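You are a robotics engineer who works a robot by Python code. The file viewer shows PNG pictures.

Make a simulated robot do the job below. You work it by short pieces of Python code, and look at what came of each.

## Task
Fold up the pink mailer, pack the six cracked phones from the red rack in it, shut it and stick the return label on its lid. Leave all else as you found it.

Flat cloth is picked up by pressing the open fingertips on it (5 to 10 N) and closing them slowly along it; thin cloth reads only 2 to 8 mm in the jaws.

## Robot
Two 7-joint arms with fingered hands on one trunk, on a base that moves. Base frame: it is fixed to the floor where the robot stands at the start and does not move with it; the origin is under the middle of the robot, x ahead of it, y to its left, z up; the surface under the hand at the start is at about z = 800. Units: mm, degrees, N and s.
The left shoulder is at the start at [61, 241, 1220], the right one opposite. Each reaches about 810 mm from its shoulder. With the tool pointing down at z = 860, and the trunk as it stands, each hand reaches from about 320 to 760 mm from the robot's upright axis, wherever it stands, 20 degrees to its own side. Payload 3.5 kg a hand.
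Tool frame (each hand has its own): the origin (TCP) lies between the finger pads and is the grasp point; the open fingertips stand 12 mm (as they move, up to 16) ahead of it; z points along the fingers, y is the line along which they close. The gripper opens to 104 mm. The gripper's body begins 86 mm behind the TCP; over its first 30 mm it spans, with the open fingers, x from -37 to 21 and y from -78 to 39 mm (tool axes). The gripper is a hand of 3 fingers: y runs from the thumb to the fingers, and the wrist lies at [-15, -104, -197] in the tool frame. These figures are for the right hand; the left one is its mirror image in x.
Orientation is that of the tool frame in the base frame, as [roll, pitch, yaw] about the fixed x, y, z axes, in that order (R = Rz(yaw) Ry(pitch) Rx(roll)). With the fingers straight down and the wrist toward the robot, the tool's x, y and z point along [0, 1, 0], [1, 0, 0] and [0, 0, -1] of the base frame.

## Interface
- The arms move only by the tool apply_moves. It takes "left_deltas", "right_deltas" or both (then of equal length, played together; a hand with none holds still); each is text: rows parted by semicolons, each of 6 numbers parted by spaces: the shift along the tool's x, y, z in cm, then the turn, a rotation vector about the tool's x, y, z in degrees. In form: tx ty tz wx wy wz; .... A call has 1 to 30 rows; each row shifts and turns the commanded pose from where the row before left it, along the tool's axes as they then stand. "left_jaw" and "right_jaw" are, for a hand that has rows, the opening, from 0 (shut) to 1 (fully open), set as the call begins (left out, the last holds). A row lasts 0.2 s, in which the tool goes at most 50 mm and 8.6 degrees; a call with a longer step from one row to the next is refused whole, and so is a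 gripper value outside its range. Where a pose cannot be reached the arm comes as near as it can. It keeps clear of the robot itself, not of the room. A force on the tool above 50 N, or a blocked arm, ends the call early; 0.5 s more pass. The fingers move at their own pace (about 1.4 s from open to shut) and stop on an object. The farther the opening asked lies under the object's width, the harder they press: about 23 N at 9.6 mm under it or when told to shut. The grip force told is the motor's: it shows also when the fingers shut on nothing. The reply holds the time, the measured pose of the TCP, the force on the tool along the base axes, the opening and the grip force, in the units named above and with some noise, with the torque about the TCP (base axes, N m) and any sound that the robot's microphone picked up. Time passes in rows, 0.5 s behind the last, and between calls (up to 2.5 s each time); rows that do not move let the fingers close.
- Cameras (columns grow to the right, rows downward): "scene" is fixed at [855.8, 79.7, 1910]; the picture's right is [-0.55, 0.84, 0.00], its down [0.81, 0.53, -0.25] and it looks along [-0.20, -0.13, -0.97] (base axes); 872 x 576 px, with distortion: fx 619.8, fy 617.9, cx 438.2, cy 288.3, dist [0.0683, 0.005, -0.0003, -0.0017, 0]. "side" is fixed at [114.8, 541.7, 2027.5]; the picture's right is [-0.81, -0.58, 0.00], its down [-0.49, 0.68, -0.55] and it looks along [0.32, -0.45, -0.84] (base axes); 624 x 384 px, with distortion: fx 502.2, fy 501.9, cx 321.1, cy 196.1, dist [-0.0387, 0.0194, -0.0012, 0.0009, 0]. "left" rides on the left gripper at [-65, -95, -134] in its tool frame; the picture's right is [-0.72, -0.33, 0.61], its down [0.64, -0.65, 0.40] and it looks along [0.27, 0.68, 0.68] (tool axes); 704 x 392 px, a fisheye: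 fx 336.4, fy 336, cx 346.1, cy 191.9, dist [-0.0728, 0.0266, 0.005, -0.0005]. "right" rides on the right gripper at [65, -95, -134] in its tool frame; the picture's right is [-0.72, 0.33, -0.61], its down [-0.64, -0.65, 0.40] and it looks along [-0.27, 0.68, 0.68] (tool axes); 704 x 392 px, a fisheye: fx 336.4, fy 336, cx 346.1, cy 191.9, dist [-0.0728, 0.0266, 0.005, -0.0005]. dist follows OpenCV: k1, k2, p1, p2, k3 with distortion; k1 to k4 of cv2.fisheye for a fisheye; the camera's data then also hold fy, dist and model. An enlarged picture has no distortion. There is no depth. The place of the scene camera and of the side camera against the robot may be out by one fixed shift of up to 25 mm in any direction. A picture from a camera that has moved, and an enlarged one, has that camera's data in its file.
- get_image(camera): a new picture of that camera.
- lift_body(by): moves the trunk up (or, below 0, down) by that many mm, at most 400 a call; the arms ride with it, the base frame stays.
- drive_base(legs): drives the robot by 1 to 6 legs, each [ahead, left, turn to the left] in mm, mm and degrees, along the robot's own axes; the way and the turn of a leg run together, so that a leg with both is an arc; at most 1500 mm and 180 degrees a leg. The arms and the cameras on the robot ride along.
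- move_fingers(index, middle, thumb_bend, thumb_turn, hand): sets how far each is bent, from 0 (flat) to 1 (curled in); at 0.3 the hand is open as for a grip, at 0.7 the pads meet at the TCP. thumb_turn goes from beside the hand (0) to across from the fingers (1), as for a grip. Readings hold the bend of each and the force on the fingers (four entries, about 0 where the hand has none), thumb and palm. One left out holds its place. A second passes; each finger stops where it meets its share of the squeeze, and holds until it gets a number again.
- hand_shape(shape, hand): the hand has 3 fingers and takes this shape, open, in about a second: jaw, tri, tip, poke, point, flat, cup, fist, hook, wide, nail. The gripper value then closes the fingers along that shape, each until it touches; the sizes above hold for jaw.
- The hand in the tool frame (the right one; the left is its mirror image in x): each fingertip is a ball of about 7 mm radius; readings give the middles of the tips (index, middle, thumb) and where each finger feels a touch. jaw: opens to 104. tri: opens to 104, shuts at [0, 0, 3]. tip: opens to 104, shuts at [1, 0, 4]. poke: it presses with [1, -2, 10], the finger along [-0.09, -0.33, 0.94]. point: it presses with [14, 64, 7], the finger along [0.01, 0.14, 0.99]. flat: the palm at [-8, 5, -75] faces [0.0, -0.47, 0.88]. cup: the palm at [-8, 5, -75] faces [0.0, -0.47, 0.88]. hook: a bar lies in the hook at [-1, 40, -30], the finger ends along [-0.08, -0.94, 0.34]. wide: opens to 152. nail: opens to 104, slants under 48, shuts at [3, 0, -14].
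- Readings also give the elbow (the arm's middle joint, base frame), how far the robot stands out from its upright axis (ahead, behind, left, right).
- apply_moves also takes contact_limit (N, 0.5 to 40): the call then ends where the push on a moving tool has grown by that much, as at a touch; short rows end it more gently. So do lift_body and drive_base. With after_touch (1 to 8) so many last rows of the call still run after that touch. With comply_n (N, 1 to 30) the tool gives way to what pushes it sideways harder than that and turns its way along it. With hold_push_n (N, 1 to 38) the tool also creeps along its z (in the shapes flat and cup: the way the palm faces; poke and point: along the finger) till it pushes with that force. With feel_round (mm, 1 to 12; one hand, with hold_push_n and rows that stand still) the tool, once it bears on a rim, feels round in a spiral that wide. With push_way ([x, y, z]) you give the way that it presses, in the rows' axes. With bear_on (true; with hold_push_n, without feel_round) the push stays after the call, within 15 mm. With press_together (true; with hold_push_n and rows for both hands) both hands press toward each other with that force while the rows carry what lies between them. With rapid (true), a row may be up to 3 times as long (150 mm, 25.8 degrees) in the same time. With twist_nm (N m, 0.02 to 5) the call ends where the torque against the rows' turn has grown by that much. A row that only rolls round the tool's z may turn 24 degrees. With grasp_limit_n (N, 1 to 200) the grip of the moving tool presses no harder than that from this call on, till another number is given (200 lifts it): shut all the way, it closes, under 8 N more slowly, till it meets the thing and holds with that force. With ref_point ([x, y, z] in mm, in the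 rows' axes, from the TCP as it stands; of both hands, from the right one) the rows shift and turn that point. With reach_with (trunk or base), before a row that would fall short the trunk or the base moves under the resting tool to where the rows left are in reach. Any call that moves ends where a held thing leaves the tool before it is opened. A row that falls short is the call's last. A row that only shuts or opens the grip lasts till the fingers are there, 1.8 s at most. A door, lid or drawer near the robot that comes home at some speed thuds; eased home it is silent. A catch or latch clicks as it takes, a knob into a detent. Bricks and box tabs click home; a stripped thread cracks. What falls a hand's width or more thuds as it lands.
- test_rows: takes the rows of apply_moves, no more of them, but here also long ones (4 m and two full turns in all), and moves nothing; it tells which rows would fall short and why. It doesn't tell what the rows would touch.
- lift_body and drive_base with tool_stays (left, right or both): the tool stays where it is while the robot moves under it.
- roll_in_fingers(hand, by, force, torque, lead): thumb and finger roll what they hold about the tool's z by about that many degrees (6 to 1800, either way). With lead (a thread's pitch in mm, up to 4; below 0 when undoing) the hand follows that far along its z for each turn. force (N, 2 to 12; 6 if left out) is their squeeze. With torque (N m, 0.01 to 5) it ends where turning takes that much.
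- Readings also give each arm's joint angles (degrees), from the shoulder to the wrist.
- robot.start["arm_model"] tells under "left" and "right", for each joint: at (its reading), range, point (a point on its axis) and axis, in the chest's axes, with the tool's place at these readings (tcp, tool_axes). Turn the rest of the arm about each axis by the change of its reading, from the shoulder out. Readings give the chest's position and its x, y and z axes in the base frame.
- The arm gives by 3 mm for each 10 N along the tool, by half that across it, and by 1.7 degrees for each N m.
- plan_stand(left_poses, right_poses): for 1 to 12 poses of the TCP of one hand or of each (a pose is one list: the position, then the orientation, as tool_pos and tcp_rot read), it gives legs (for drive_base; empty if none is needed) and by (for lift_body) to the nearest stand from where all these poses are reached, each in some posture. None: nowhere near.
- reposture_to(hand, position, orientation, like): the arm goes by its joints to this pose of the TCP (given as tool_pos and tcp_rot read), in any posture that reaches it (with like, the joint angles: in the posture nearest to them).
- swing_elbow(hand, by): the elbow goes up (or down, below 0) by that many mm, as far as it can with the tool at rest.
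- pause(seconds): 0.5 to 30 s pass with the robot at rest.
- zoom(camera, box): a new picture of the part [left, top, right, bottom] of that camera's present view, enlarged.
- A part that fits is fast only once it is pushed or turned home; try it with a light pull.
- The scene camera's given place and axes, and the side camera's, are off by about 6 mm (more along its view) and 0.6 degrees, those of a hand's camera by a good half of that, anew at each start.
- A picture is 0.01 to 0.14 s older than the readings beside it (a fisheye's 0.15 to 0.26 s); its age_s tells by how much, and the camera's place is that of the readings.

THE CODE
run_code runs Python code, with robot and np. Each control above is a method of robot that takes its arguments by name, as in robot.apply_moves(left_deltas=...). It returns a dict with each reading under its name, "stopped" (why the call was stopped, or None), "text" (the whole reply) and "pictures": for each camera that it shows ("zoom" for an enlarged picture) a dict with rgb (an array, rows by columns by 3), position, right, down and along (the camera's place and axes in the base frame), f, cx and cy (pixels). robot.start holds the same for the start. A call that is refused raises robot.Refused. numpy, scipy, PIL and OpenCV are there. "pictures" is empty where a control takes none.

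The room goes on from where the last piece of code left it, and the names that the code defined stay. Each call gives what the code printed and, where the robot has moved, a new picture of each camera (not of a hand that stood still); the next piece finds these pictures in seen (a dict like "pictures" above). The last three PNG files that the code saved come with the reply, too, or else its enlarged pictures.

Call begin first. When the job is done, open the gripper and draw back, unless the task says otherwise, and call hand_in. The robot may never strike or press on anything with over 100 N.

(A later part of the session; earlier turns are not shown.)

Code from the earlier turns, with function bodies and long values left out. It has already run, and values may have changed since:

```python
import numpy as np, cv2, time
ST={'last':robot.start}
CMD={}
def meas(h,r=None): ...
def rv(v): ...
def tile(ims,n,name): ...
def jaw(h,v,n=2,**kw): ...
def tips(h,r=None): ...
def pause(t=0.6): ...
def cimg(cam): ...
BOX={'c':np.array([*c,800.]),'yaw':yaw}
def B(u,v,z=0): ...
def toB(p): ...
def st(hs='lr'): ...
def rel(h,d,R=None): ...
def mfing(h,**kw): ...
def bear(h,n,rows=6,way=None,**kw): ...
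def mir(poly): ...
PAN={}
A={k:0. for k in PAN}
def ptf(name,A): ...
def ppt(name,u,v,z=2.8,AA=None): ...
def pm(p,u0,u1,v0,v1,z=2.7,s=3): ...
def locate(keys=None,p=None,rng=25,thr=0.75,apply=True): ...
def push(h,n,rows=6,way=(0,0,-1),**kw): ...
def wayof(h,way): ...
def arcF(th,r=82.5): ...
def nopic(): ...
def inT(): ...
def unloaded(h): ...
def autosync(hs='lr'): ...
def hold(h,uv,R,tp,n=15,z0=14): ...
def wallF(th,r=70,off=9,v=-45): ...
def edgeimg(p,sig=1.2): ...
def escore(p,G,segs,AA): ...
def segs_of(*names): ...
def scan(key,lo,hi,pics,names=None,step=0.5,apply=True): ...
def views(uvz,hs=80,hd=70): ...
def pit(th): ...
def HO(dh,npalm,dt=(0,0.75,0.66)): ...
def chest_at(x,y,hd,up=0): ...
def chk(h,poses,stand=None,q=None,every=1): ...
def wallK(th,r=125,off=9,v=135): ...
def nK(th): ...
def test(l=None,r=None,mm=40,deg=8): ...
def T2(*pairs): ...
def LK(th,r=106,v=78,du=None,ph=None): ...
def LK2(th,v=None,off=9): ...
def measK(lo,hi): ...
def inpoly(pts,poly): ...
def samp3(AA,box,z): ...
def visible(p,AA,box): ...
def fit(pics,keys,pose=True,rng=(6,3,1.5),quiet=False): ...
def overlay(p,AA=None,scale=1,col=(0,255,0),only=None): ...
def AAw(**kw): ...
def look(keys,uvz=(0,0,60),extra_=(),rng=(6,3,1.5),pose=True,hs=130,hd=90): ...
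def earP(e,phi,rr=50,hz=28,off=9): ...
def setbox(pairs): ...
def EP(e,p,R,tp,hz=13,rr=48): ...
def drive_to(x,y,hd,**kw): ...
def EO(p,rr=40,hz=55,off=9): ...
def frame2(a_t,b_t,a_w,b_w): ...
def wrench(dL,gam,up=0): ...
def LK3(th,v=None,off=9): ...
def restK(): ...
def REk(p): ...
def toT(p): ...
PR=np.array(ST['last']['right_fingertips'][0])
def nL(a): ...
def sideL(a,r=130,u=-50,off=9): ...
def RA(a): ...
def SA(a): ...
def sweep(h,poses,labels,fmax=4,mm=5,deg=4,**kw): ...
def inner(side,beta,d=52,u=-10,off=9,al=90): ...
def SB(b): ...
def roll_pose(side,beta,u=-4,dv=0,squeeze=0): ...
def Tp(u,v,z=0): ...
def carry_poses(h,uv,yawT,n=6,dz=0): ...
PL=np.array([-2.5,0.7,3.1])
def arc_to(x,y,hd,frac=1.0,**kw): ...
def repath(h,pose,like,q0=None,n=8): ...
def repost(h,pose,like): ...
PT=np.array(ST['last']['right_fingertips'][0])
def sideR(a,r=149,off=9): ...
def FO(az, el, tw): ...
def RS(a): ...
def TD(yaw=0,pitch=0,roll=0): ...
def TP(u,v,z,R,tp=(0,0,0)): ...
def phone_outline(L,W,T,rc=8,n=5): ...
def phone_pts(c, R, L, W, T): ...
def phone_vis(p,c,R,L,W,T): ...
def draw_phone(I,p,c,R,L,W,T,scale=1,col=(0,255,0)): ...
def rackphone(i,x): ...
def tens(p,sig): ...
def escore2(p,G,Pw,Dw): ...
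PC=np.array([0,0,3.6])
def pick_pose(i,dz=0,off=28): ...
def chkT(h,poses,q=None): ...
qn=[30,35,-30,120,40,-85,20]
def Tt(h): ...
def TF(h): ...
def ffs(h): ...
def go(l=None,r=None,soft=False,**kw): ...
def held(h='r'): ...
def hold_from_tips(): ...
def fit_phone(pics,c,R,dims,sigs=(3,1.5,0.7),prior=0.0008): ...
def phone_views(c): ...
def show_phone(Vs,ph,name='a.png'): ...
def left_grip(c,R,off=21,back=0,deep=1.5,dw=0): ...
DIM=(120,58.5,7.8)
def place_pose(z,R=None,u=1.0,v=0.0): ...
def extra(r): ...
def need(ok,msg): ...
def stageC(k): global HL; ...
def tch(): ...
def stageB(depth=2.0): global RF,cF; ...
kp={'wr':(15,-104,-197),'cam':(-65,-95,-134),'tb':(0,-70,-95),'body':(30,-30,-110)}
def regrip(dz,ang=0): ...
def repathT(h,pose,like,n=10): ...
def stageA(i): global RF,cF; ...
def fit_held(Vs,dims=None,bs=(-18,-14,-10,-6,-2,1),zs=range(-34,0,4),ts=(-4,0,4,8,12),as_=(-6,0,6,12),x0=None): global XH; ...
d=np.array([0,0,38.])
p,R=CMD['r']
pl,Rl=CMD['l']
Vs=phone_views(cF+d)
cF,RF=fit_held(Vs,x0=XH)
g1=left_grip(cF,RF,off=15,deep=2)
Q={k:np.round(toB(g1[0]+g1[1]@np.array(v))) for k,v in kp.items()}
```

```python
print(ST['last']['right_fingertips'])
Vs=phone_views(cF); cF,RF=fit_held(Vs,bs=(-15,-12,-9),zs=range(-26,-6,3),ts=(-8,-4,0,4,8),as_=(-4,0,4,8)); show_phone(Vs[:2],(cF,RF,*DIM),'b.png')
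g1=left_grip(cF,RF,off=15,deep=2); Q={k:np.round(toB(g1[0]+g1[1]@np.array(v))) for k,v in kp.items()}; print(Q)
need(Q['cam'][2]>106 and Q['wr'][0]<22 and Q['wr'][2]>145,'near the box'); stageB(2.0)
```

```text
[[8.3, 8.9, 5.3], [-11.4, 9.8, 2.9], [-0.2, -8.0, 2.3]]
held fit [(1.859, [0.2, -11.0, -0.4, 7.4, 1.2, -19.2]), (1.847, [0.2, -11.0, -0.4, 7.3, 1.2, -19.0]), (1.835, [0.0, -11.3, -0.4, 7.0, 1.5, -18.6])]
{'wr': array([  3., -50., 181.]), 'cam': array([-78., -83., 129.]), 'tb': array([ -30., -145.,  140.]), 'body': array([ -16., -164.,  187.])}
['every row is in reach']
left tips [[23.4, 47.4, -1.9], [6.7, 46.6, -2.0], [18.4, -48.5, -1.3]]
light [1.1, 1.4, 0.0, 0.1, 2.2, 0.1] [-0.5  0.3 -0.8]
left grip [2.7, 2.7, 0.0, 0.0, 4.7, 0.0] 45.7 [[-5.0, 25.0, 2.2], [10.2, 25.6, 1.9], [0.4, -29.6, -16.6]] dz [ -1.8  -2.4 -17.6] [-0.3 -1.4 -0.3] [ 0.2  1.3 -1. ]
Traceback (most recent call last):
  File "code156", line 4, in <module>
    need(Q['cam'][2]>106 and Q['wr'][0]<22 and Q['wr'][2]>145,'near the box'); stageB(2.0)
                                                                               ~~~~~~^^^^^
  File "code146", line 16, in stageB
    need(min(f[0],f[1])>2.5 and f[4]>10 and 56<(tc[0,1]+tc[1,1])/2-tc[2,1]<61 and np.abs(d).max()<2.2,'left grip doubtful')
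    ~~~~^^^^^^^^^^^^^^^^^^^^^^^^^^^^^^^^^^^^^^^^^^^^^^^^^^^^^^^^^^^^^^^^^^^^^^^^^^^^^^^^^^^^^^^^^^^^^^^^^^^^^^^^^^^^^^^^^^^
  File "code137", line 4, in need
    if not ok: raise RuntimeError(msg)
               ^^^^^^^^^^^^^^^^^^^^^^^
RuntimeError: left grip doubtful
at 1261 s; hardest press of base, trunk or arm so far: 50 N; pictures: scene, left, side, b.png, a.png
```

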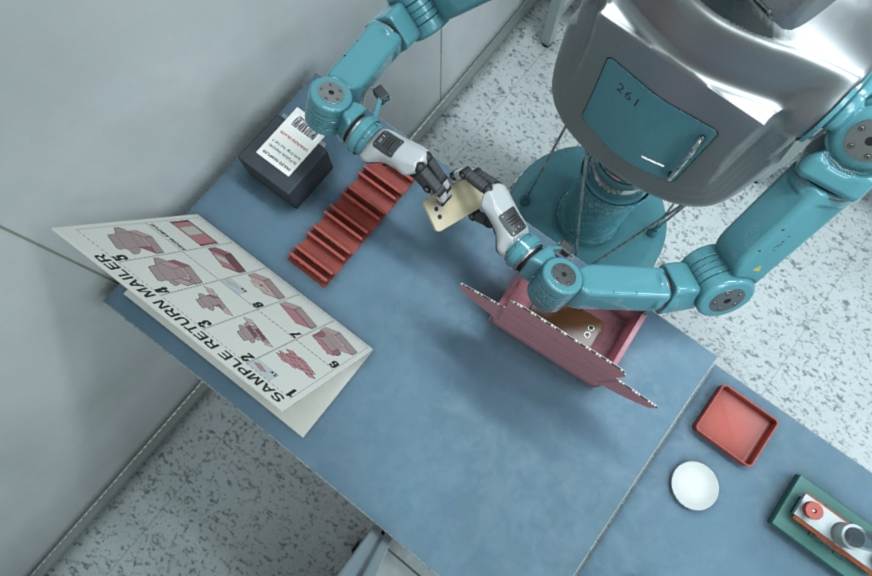

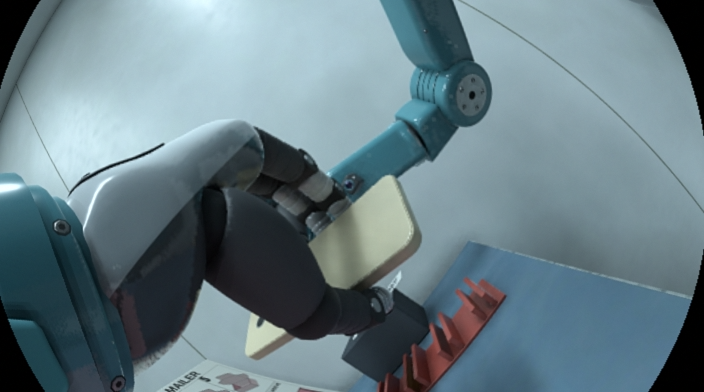

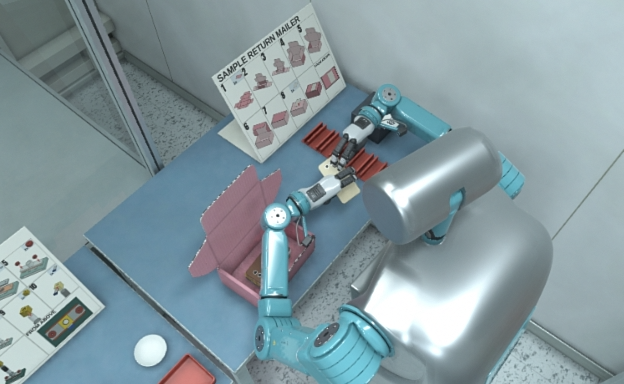

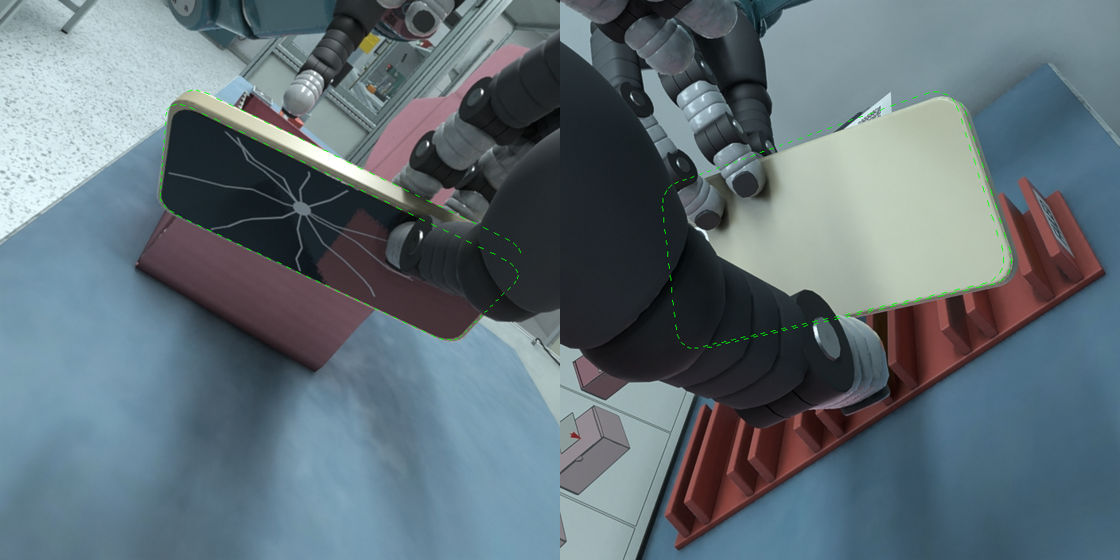

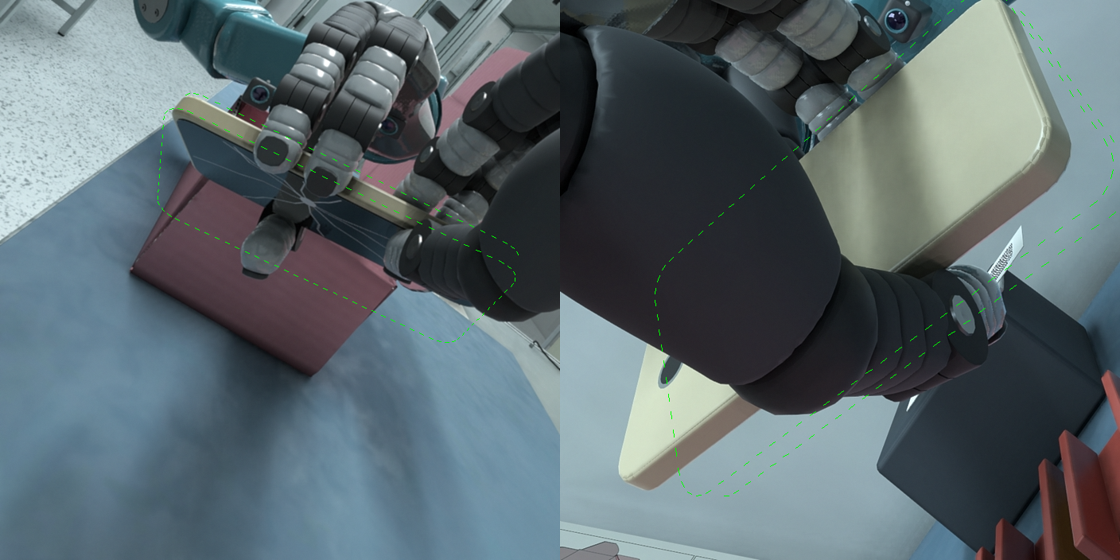

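```python
print(ffs('r'),ST['last']['right_fingertips'],ST['last']['right_touch'])
jaw('l',0.53,n=2); print(ffs('l'),ffs('r')); jaw('l',0.64,n=2); print(ffs('l'),ffs('r'),ST['last']['right_fingertips'])
Vs=phone_views(cF); cF,RF=fit_held(Vs,bs=(-17,-14,-11),zs=range(-32,-12,3),ts=(-6,-2,2,6),as_=(-8,-3,2,7,12)); show_phone(Vs,(cF,RF,*DIM),'b.png')
print('left tips',np.round((tips('l')-cF)@RF,1).tolist()); print('right tips',np.round((tips('r')-cF)@RF,1).tolist())
```

```text
[11.9, 6.7, 0.1, 0.1, 18.6, 0.0] [[6.1, 8.2, 3.8], [-11.0, 9.0, 2.9], [-1.4, -8.4, 3.2]] [[5.5, 2.8, 4.3], [-11.9, 3.4, 3.7], [0.1, -4.9, 2.3]]
[0.2, 0.2, 0.0, 0.0, 1.0, 0.1] [11.8, 5.7, 0.0, 0.0, 17.6, 0.0]
[0.0, 0.1, 0.0, 0.0, 0.1, 0.0] [11.1, 6.9, 0.0, 0.1, 18.7, 0.0] [[6.1, 8.2, 3.8], [-11.3, 11.3, 4.4], [-2.3, -7.9, 2.5]]
held fit [(1.902, [-1.5, -11.2, 0.9, 1.8, 9.4, -19.8]), (1.884, [-1.5, -11.0, 1.2, 2.4, 9.7, -19.7]), (1.866, [-1.4, -10.9, 0.6, 1.7, 9.1, -20.2])]
left tips [[26.0, 41.8, 4.6], [8.6, 41.7, 1.7], [22.0, -41.1, -5.2]]
right tips [[-20.8, 20.2, 9.3], [-37.2, 13.7, 9.7], [-26.3, 18.5, -7.9]]
at 1264 s; hardest press of base, trunk or arm so far: 50 N; pictures: scene, left, side, b.png
```

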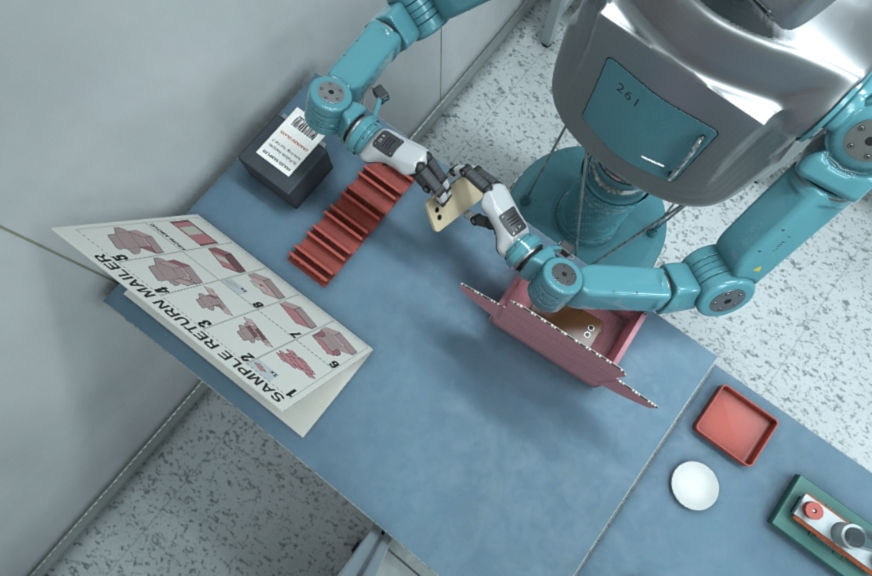

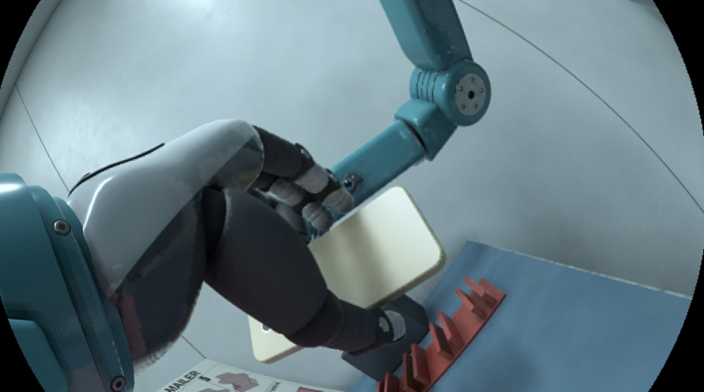

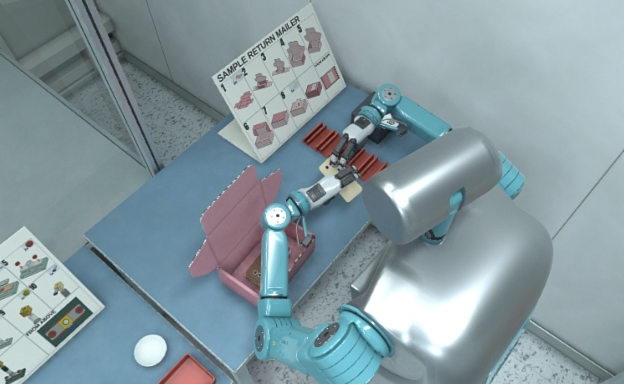

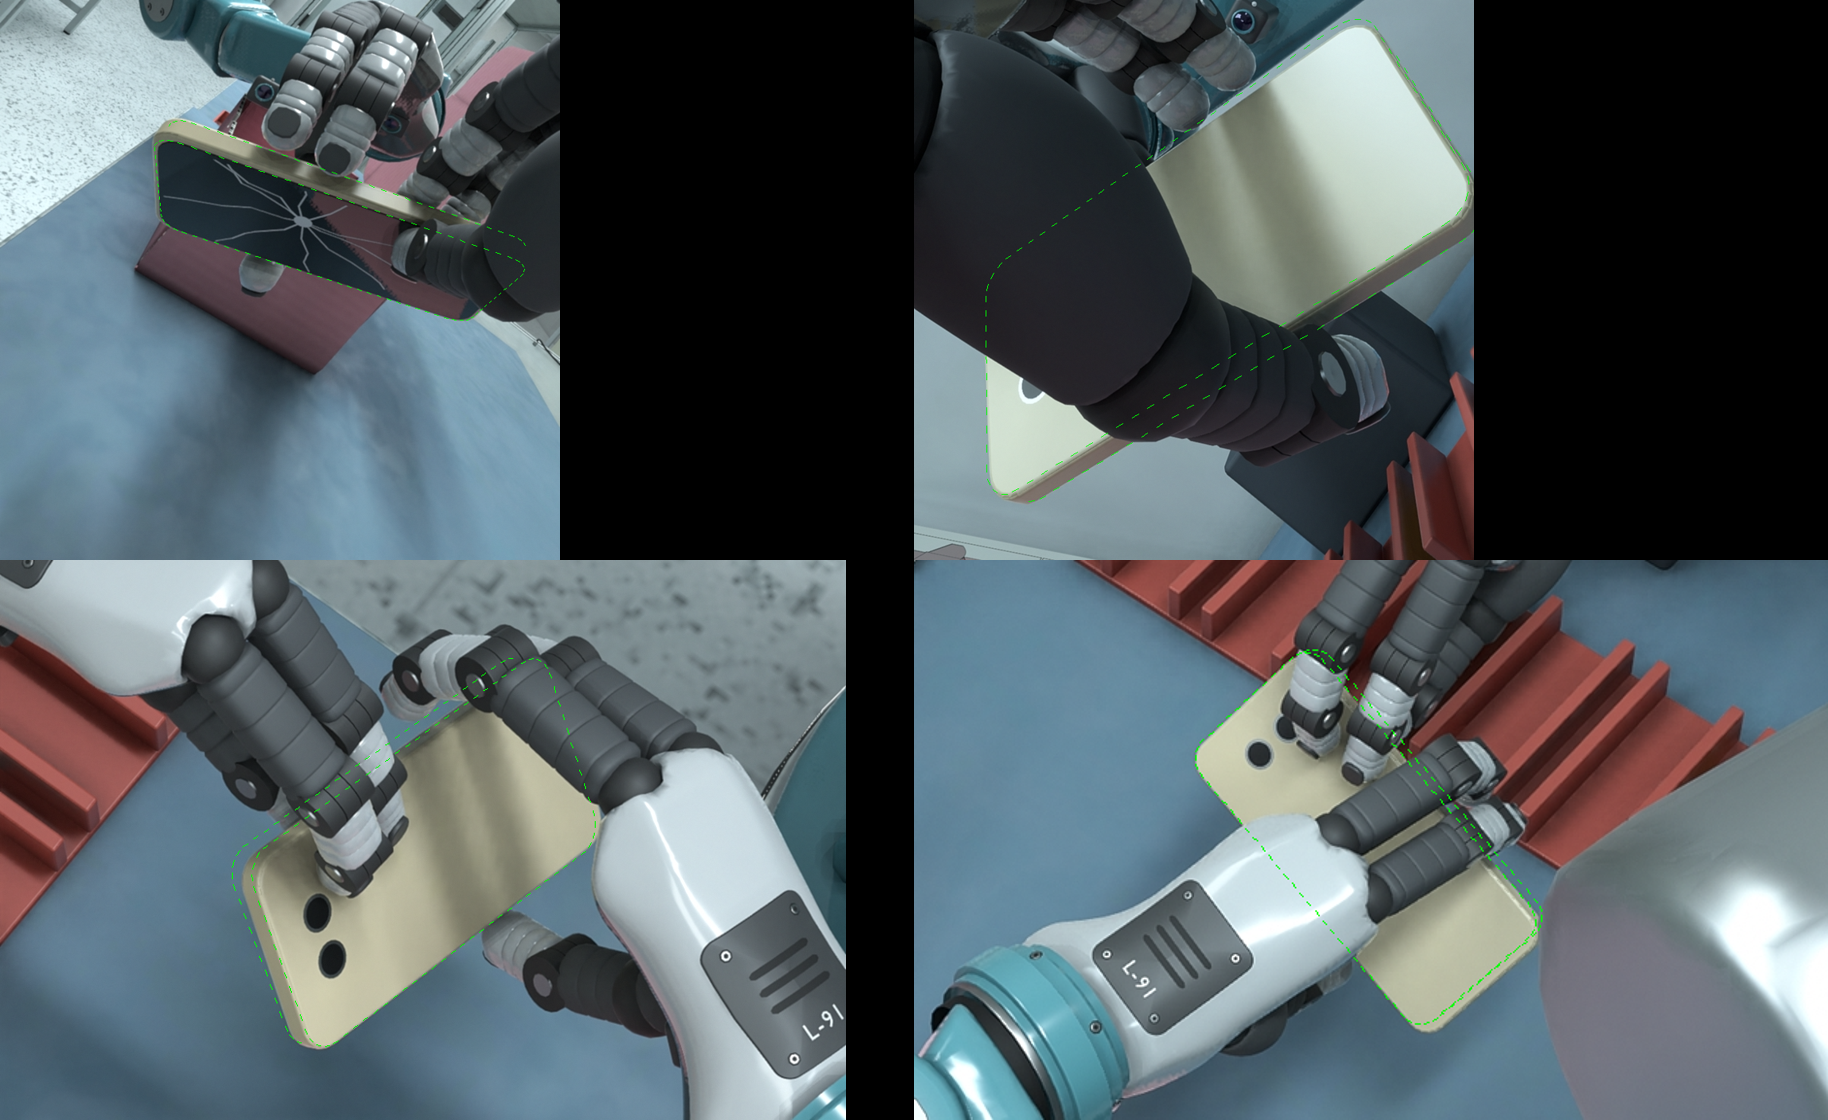

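```python
def local_fit():
    global cF,RF
    x=XH.copy(); Vs=phone_views(cF)
    cF,RF=fit_held(Vs,bs=(x[1],),zs=(x[5]-2.5,x[5],x[5]+2.5),ts=[x[4]+d for d in (-9,-6,-3,0,3,6)],as_=[x[3]+d for d in (-5,0,5)]); return Vs
good=False
for it in range(4):
    go(l=left_grip(cF,RF,off=15,deep=1.3,dw=-0.5),mm=4,deg=3,quiet=True)
    Vs=local_fit(); t=(tips('l')-cF)@RF; print(it,np.round(t,1).tolist(),ST['last']['right_fingertips'],ffs('l'))
    if np.abs(t[:,2]+1.3).max()<1.5: good=True; break
show_phone(Vs[:2],(cF,RF,*DIM),'b.png')
if good:
    jaw('l',0.525,n=2); d=tch()[:,2]-np.array(ST['last']['left_fingertips'])[:,2]; print('light',ffs('l'),np.round(d,1))
    jaw('l',0.48,n=2); d=tch()[:,2]-np.array(ST['last']['left_fingertips'])[:,2]; print('medium',ffs('l'),np.round(d,1),tch().tolist())
    Vs=phone_views(cF)[:2]; show_phone(Vs,(cF,RF,*DIM),'a.png')
```

```text
held fit [(1.856, [-1.3, -10.6, 0.9, 2.4, 9.5, -20.1]), (1.856, [-1.3, -10.6, 0.9, 2.4, 9.5, -20.1]), (1.81, [-1.0, -10.6, 1.0, 2.2, 9.3, -20.4])]
0 [[21.6, 41.2, -2.2], [3.9, 41.1, -3.0], [15.7, -42.2, -0.1]] [[6.1, 8.2, 3.8], [-11.3, 11.3, 4.4], [-0.9, -7.9, 2.8]] [0.1, 0.0, 0.1, 0.0, 0.0, 0.0]
held fit [(1.778, [-0.4, -11.0, 1.2, 2.6, 8.6, -20.4]), (1.778, [-0.4, -11.0, 1.2, 2.6, 8.6, -20.4]), (1.737, [0.0, -11.0, 1.6, 2.6, 8.3, -20.8])]
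1 [[20.6, 41.5, -3.4], [2.9, 41.4, -3.8], [14.8, -41.9, -0.7]] [[6.1, 8.2, 3.8], [-11.3, 11.3, 4.4], [-0.9, -7.9, 2.8]] [0.0, 0.1, 0.0, 0.0, 0.0, 0.0]
held fit [(1.732, [0.6, -12.2, 1.6, 2.4, 7.8, -20.4]), (1.718, [0.9, -12.0, 1.9, 2.9, 7.3, -20.9]), (1.718, [0.9, -12.0, 1.9, 2.9, 7.3, -20.9])]
2 [[20.5, 42.6, -3.8], [2.8, 42.6, -4.2], [14.2, -40.8, -2.6]] [[6.1, 8.2, 3.8], [-11.3, 11.3, 4.4], [-0.9, -7.9, 2.8]] [0.1, 0.1, 0.1, 0.1, 0.0, 0.1]
held fit [(1.91, [-0.6, -10.4, 0.6, 1.7, 8.6, -19.8]), (1.91, [-0.6, -10.4, 0.6, 1.7, 8.6, -19.8]), (1.898, [-0.6, -10.4, 0.6, 1.5, 8.8, -19.8])]
3 [[23.9, 38.8, -2.0], [6.2, 39.0, -2.9], [17.0, -44.5, -2.3]] [[6.1, 8.2, 3.8], [-11.3, 11.3, 4.4], [-0.9, -7.9, 2.8]] [0.0, 0.0, 0.1, 0.0, 0.0, 0.0]
at 1266 s; hardest press of base, trunk or arm so far: 50 N; pictures: scene, left, side, b.png
```

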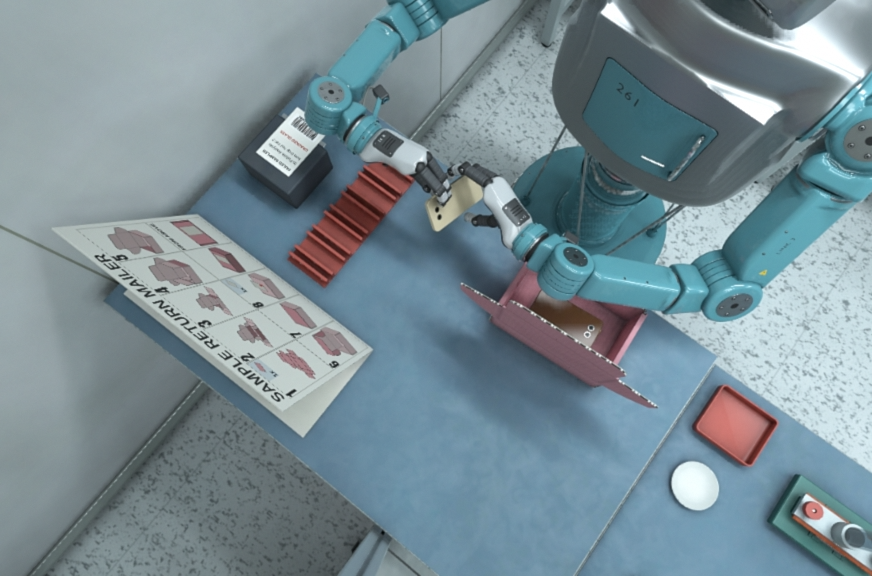

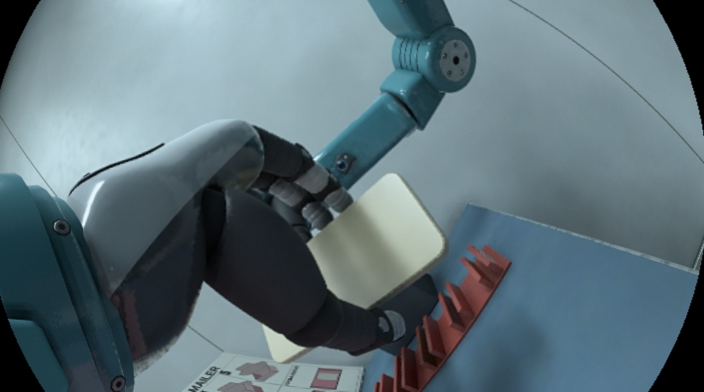

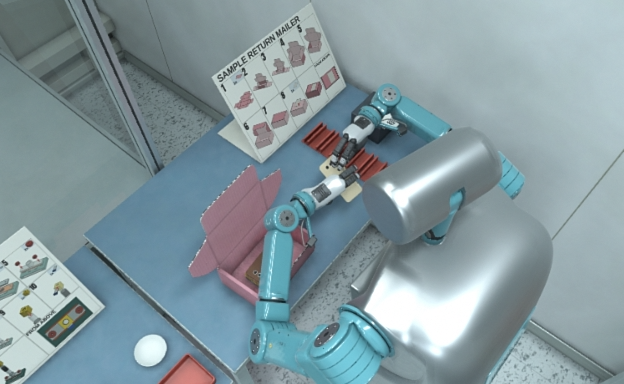

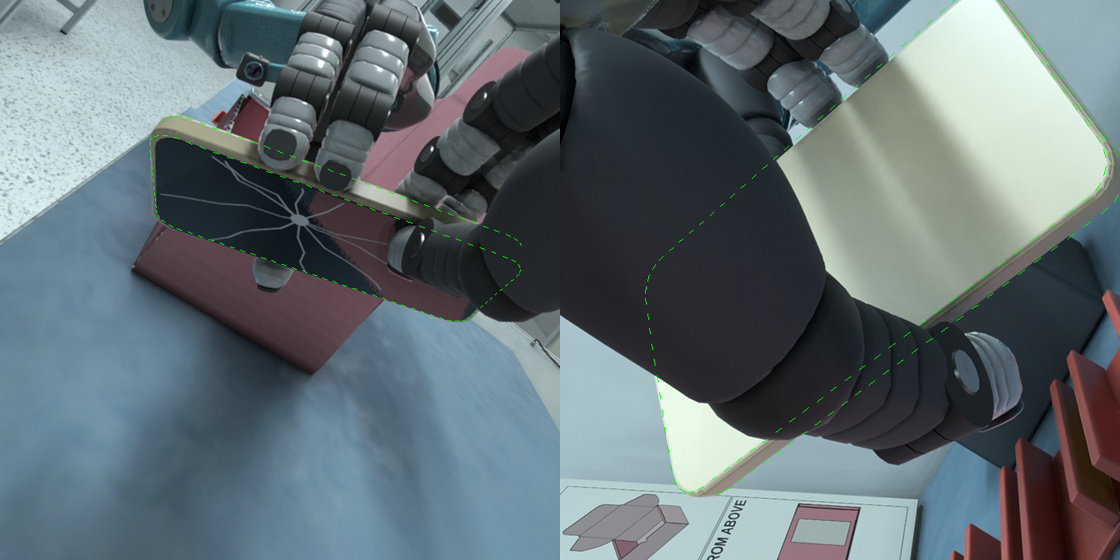

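```python
p,R=CMD['l']; go(l=(p+RF@[0,2.0,1.2],R),quiet=True); print(np.round((tips('l')-cF)@RF,1).tolist())
for o in (0.525,0.48,0.43):
    jaw('l',o,n=2); tc=tch(); d=tc[:,2]-np.array(ST['last']['left_fingertips'])[:,2]; print(o,ffs('l'),np.round(d,1),tc.tolist())
    if (np.nan_to_num(np.abs(d))>1.6).any(): break
Vs=phone_views(cF)[:2]; show_phone(Vs,(cF,RF,*DIM),'a.png')
```

```text
[[23.4, 41.0, -0.8], [5.7, 41.1, -1.6], [16.7, -42.4, -1.0]]
0.525 [1.5, 0.8, 0.0, 0.0, 3.2, 0.0] [ 1.7  0.2 -0.3] [[-5.8, 29.0, 5.0], [10.9, 28.7, 3.7], [0.6, -29.4, 3.1]]
at 1268 s; hardest press of base, trunk or arm so far: 50 N; pictures: scene, left, side, a.png
```

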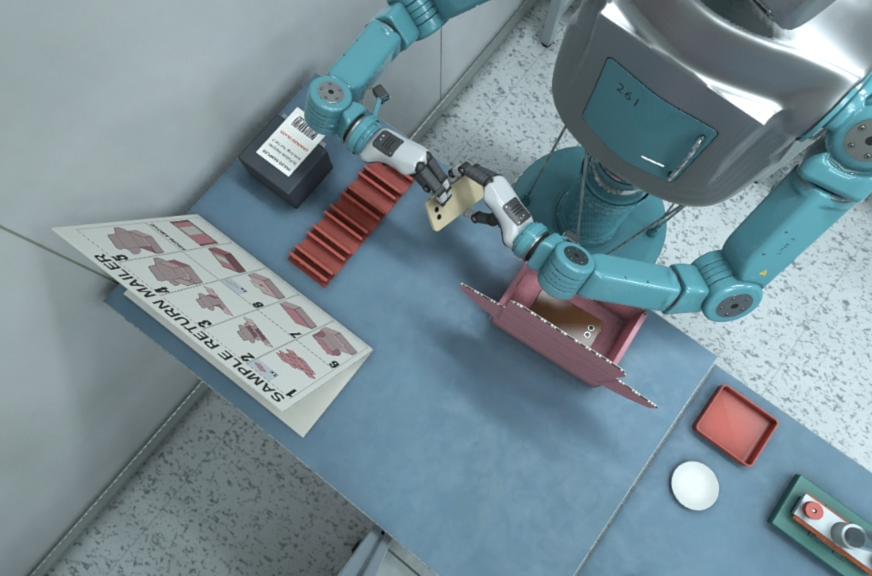

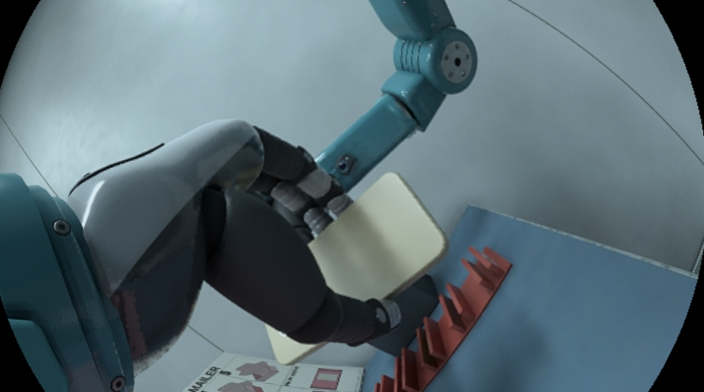

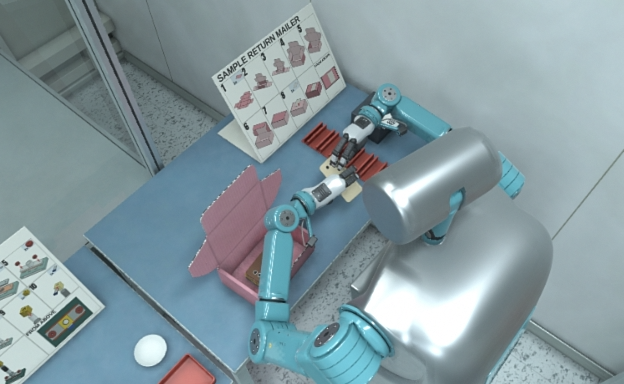

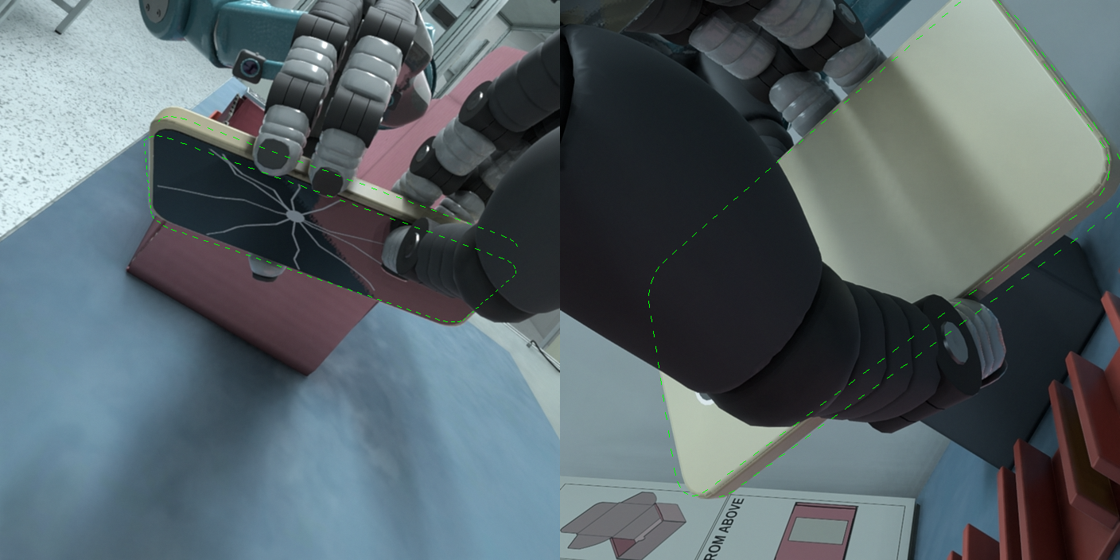

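```python
for o in (0.48,0.43):
    jaw('l',o,n=2); tc=tch(); d=tc[:,2]-np.array(ST['last']['left_fingertips'])[:,2]; print(o,ffs('l'),np.round(d,1),tc.tolist())
    need(not (np.nan_to_num(np.abs(d))>2.0).any(),'off the edge')
pause(0.5); f=ffs('l'); tc=tch(); d=tc[:,2]-np.array(ST['last']['left_fingertips'])[:,2]; print(f,np.round(d,1))
need(min(f[0],f[1])>2.5 and f[4]>10 and np.abs(d).max()<1.8,'left grip doubtful')
stageC(5)
```

```text
0.48 [5.1, 2.7, 0.1, 0.0, 8.6, 0.0] [-0.3  0.2  0.6] [[-6.4, 29.3, 3.5], [11.1, 28.1, 4.2], [0.0, -30.7, 3.2]]
0.43 [11.6, 6.0, 0.0, 0.0, 18.2, 0.1] [ 0.7 -0.2  0.4] [[-6.1, 29.0, 4.2], [11.3, 28.9, 3.9], [0.7, -28.9, 3.4]]
[9.8, 5.1, 0.0, 0.0, 15.8, 0.1] [-0.3  0.4  0.5]
alone [10.2, 4.7, 0.0, 0.0, 15.9, 0.1] [0.0, 0.0, 0.0, 0.0, 0.0, 0.0]
HL [16.7 -0.1  1.9]
['every row is in reach']
set down at [ 2.  1. 48.] for 45.699999999999996 [0.3 0.6 1.5] [9.0, 6.2, 0.0, 0.0, 15.3, 0.0]
let go [0.0, 0.1, 0.0, 0.0, 0.1, 0.0] [] []
at 1288 s; hardest press of base, trunk or arm so far: 50 N; pictures: scene, right, left, side, c.png
```

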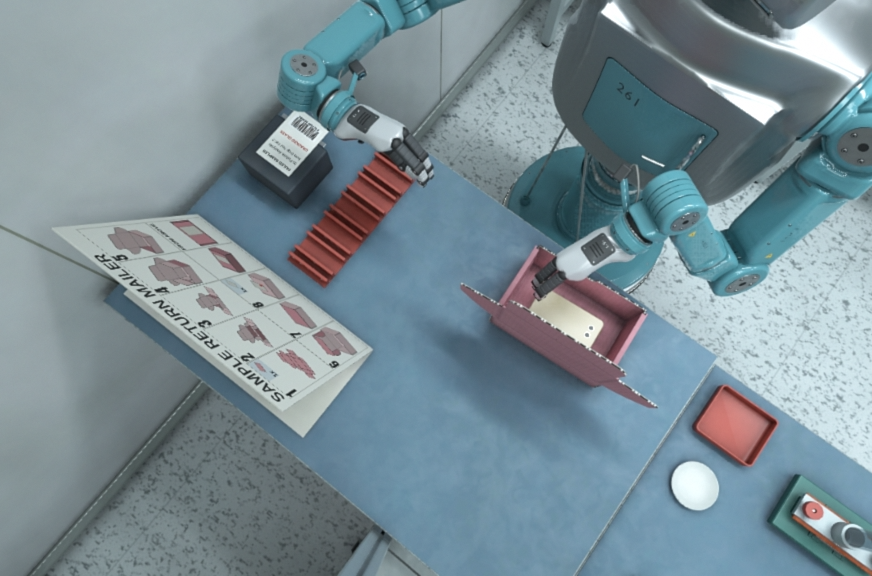

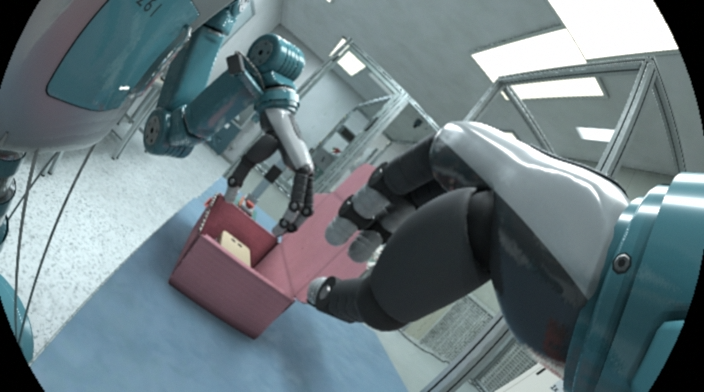

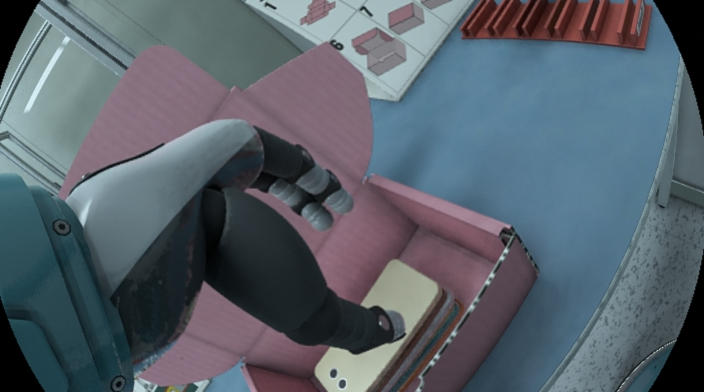

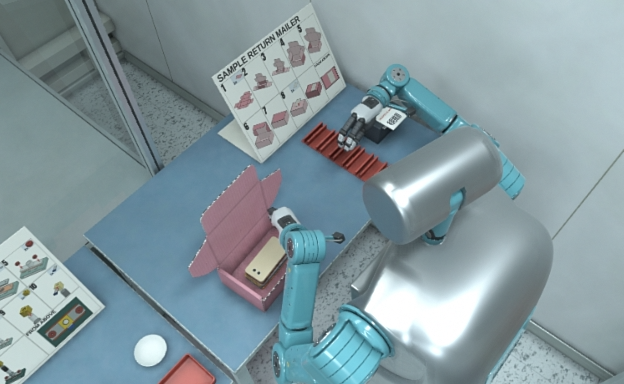

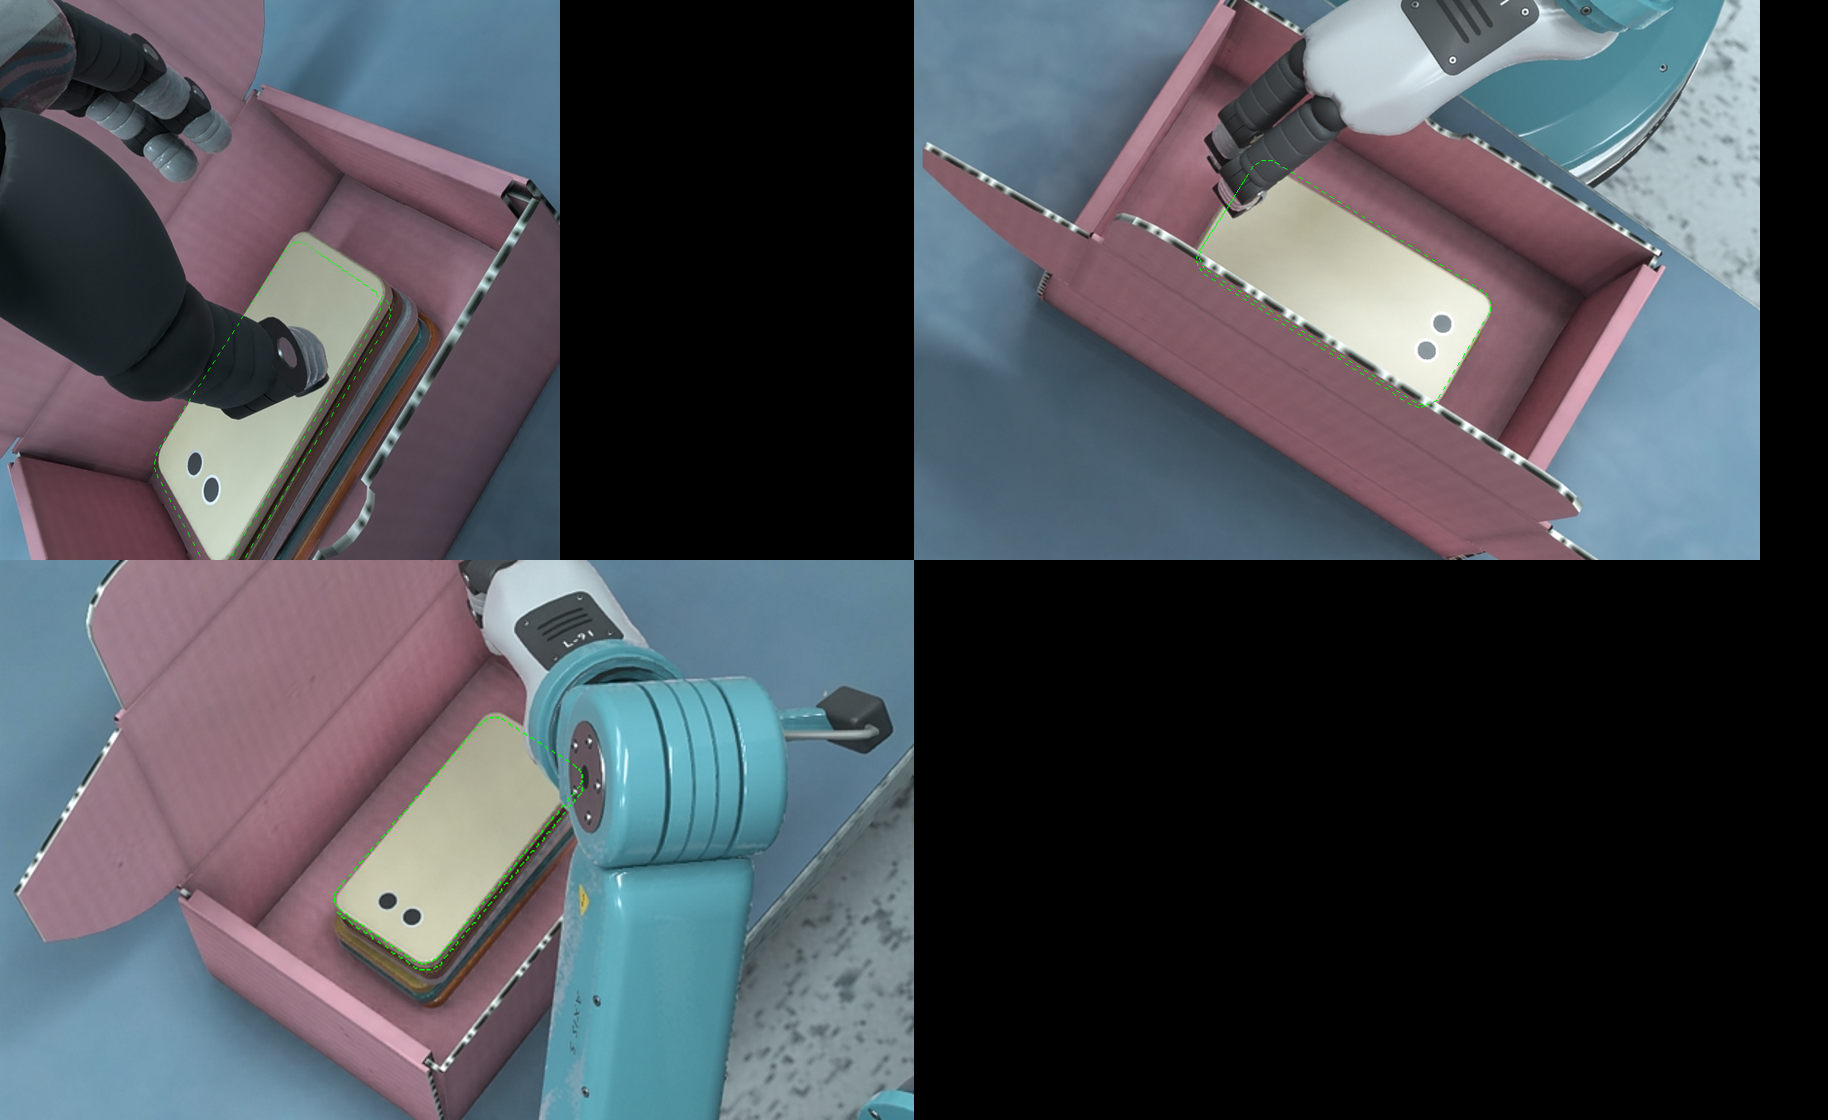

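```python
sg_=segs_of('dL'); print([ (s[0],np.round(np.array(s[1])-[151.8,97.5]).tolist()) for s in sg_] if len(sg_[0])>2 else sg_)
sg_=segs_of('tuck'); print([ (s[0],np.round(np.array(s[1])-[286.3,0]).tolist()) for s in sg_] if len(sg_[0])>2 else sg_)
def lidP(s,v,n,**a): return ppt('lid',151.8+s,v,z=1.4-n,AA=AAw(**a))
def dustP(side,s,d,n,**a): return ppt('d'+side,151.8+s,(1 if side=='L' else -1)*(97.5+d),z=1.4-n,AA=AAw(**a))
def tuckP(d,v,n,**a): return ppt('tuck',286.3+d,v,z=1.4-n,AA=AAw(**a))
print(A); print(np.round(lidP(0,0,0),1),np.round(lidP(134.5,0,0),1),np.round(tuckP(77.5,0,0),1),np.round(dustP('L',100,55,9),1),np.round(dustP('L',100,55,9,dL=90),1))
s=B(-450,0,0); print(s,BOX)
```

```text
[('dL', [3.0, 0.0]), ('dL', [5.0, 12.0]), ('dL', [9.0, 24.0]), ('dL', [17.0, 36.0]), ('dL', [28.0, 48.0]), ('dL', [43.0, 62.0]), ('dL', [60.0, 74.0]), ('dL', [102.0, 74.0])]
[('tuck', [0.0, -92.0]), ('tuck', [56.0, -92.0]), ('tuck', [71.0, -86.0]), ('tuck', [78.0, -71.0]), ('tuck', [78.0, 71.0]), ('tuck', [71.0, 86.0]), ('tuck', [56.0, 92.0])]
{'base': 0.0, 'F': 86.9, 'K': 87.5, 'lid': -1.125, 'tuck': -1.875, 'eKL': 90.0, 'eFL': 90.0, 'oL': 90.0, 'sL': 87.5, 'iL': 90.0, 'dL': -1.75, 'eKR': 90.0, 'eFR': 90.0, 'oR': 90.0, 'sR': 90.0, 'iR': 90.0, 'dR': -1.875}
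[72.9  0.  83.8] [ 81.4   0.  218.1] [ 88.8   0.  295.2] [ 89.9 152.2 182.9] [ 24.3 106.5 187.1]
[ 90.2 153.1 800. ] {'c': array([540.2, 156.2, 800. ]), 'yaw': 0.3967662686240459}
at 1288 s; hardest press of base, trunk or arm so far: 50 N; pictures: none, as the robot has not moved
```

```python
import inspect
print(A); print(BOX)
st()
```

```text
{'base': 0.0, 'F': 86.9, 'K': 87.5, 'lid': -1.125, 'tuck': -1.875, 'eKL': 90.0, 'eFL': 90.0, 'oL': 90.0, 'sL': 87.5, 'iL': 90.0, 'dL': -1.75, 'eKR': 90.0, 'eFR': 90.0, 'oR': 90.0, 'sR': 90.0, 'iR': 90.0, 'dR': -1.875}
{'c': array([540.2, 156.2, 800. ]), 'yaw': 0.3967662686240459}
l tcp [-27.  -50.2 134.2] tips [[7.0, -72.3, 136.8], [14.4, -57.3, 136.5], [-63.5, -33.5, 124.2]] F [ 0.7  0.3 -0.3] ff [0.1, 0.1, 0.0, 0.1, 0.0, 0.0] touch None
r tcp [ -26.8 -322.7  200.6] tips [[-31.7, -307.9, 210.2], [-13.6, -308.2, 210.0], [-28.3, -333.8, 184.9]] F [0.  0.4 0.8] ff [0.0, 0.0, 0.1, 0.1, 0.0, 0.0] touch None
at 1288 s; hardest press of base, trunk or arm so far: 50 N; pictures: none, as the robot has not moved
```

```python
print(PAN)
print('PR',PR,'PL',PL,'PT',PT,'PC',PC,'qn',qn)
print(ST['last']['text'])
a=cimg('scene'); b=cimg('side')
tile([overlay(a),overlay(b,scale=1.4)],2,'v.png')
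```

```text
{'base': (None, None, None, [(-69.3, -109), (-69.3, 109), (69.3, 109), (69.3, -109)]), 'F': ('base', (-69.3, 0), (0, 1, 0), [(-69.3, -105.3), (-152, -105.3), (-152, -10.5), (-145, -8), (-141.5, 0), (-145, 8), (-152, 10.5), (-152, 105.3), (-69.3, 105.3)]), 'K': ('base', (69.3, 0), (0, -1, 0), [(69.3, -105.3), (152, -105.3), (152, 105.3), (69.3, 105.3)]), 'lid': ('K', (152, 0), (0, -1, 0), [(152, -97.5), (286.5, -97.5), (286.5, 97.5), (152, 97.5)]), 'tuck': ('lid', (286.5, 0), (0, -1, 0), [(286.5, -92.5), (342, -92.5), (357, -86.5), (364, -71), (364, 71), (357, 86.5), (342, 92.5), (286.5, 92.5)]), 'eKL': ('K', (0, 105.3), (1, 0, 0), [(72, 105.3), (72, 166), (76, 170), (134, 170), (147, 145), (149.5, 105.3)]), 'eFL': ('F', (0, 105.3), (1, 0, 0), [(-72, 105.3), (-72, 166), (-76, 170), (-134, 170), (-147, 145), (-149.5, 105.3)]), 'oL': ('base', (0, 109), (1, 0, 0), [(-70.5, 109), (-70.5, 191.5), (70.5, 191.5), (70.5, 109)]), 'sL': ('oL', (0, 191.5), (1, 0, 0), [(-66.3, 191.5), (-66, 199.5), (66, 199.5), (66.3, 191.5)]), 'iL': ('sL', (0, 199.5), (1, 0, 0), [(-66, 199.5), (-63, 279), (-49, 279), (-48, 282), (-25, 282), (-24, 279), (24, 279), (25, 282), (48, 282), (49, 279), (63, 279), (66, 199.5)]), 'dL': ('lid', (0, 97.5), (1, 0, 0), [(155, 97.5), (156.5, 109), (161, 121), (169, 133.5), (180, 146), (195, 159), (211.5, 171), (254, 171), (280, 97.5)]), 'eKR': ('K', (0, -105.3), (-1, 0, 0), [(72, -105.3), (72, -166), (76, -170), (134, -170), (147, -145), (149.5, -105.3)]), 'eFR': ('F', (0, -105.3), (-1, 0, 0), [(-72, -105.3), (-72, -166), (-76, -170), (-134, -170), (-147, -145), (-149.5, -105.3)]), 'oR': ('base', (0, -109), (-1, 0, 0), [(-70.5, -109), (-70.5, -191.5), (70.5, -191.5), (70.5, -109)]), 'sR': ('oR', (0, -191.5), (-1, 0, 0), [(-66.3, -191.5), (-66, -199.5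), (66, -199.5), (66.3, -191.5)]), 'iR': ('sR', (0, -199.5), (-1, 0, 0), [(-66, -199.5), (-63, -279), (-49, -279), (-48, -282), (-25, -282), (-24, -279), (24, -279), (25, -282), (48, -282), (49, -279), (63, -279), (66, -199.5)]), 'dR': ('lid', (0, -97.5), (-1, 0, 0), [(155, -97.5), (156.5, -109), (161, -121), (169, -133.5), (180, -146), (195, -159), (211.5, -171), (254, -171), (280, -97.5)])}
PR [2.5 0.7 3.1] PL [-2.5  0.7  3.1] PT [13.8 65.4 -1.1] PC [0.  0.  3.6] qn [30, 35, -30, 120, 40, -85, 20]
clock: 1288.2
left_tool_pos: [513.6, 105.8, 934.2]
left_tcp_rot: [169.9, -0.1, 65.1]
left_force: [0.7, 0.3, -0.3]
left_torque: [0.01, -0.02, 0.02]
left_gripper_width: 67.6
left_gripper_force: 0.0
left_shape: jaw
left_bend: [0.44, 0.45, 0.44, 0.99]
left_finger forces: [0.1, 0.1, 0.0, 0.1, 0.0, 0.0]
left_fingertips: [[-5.5, 40.0, 4.5], [11.2, 40.2, 4.8], [-0.5, -41.3, 2.8]]
left_joint angles: [27.3, 6.4, -38.4, 139.6, -0.9, -106.0, 22.9]
left_elbow: [317.1, 333.7, 889.5]
right_tool_pos: [515.7, -166.7, 1000.6]
right_tcp_rot: [135.0, -0.2, 175.8]
right_force: [0.0, 0.4, 0.8]
right_torque: [-0.01, -0.02, 0.03]
right_gripper_width: 20.3
right_gripper_force: 0.0
right_shape: jaw
right_bend: [0.62, 0.62, 0.62, 1.0]
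right_finger forces: [0.0, 0.0, 0.1, 0.1, 0.0, 0.0]
right_fingertips: [[6.1, 16.9, 3.4], [-11.9, 17.6, 4.3], [0.6, -19.0, 3.2]]
right_joint angles: [34.6, 45.2, -9.3, 92.0, 128.4, -86.5, -68.8]
right_elbow: [249.1, -371.6, 987.4]
left joints allow a turn about the tool's z of: [250.0, -30.0]
trunk travel left (down, up): [-267.0, 487.0]
robot x, y, heading: [99.3, 98.3, -6.1]
stands out: [509.0, 240.0, 331.0, 520.0]
chest position: [156.0, 91.6, 1173.7]
chest axes: [[0.9827, -0.1016, -0.155], [0.1029, 0.9947, 0.0001], [0.1541, -0.0161, 0.9879]]
hardest press of base, trunk or arm so far: 50 N
stops so far: 3
at 1288 s; hardest press of base, trunk or arm so far: 50 N; pictures: v.png
```

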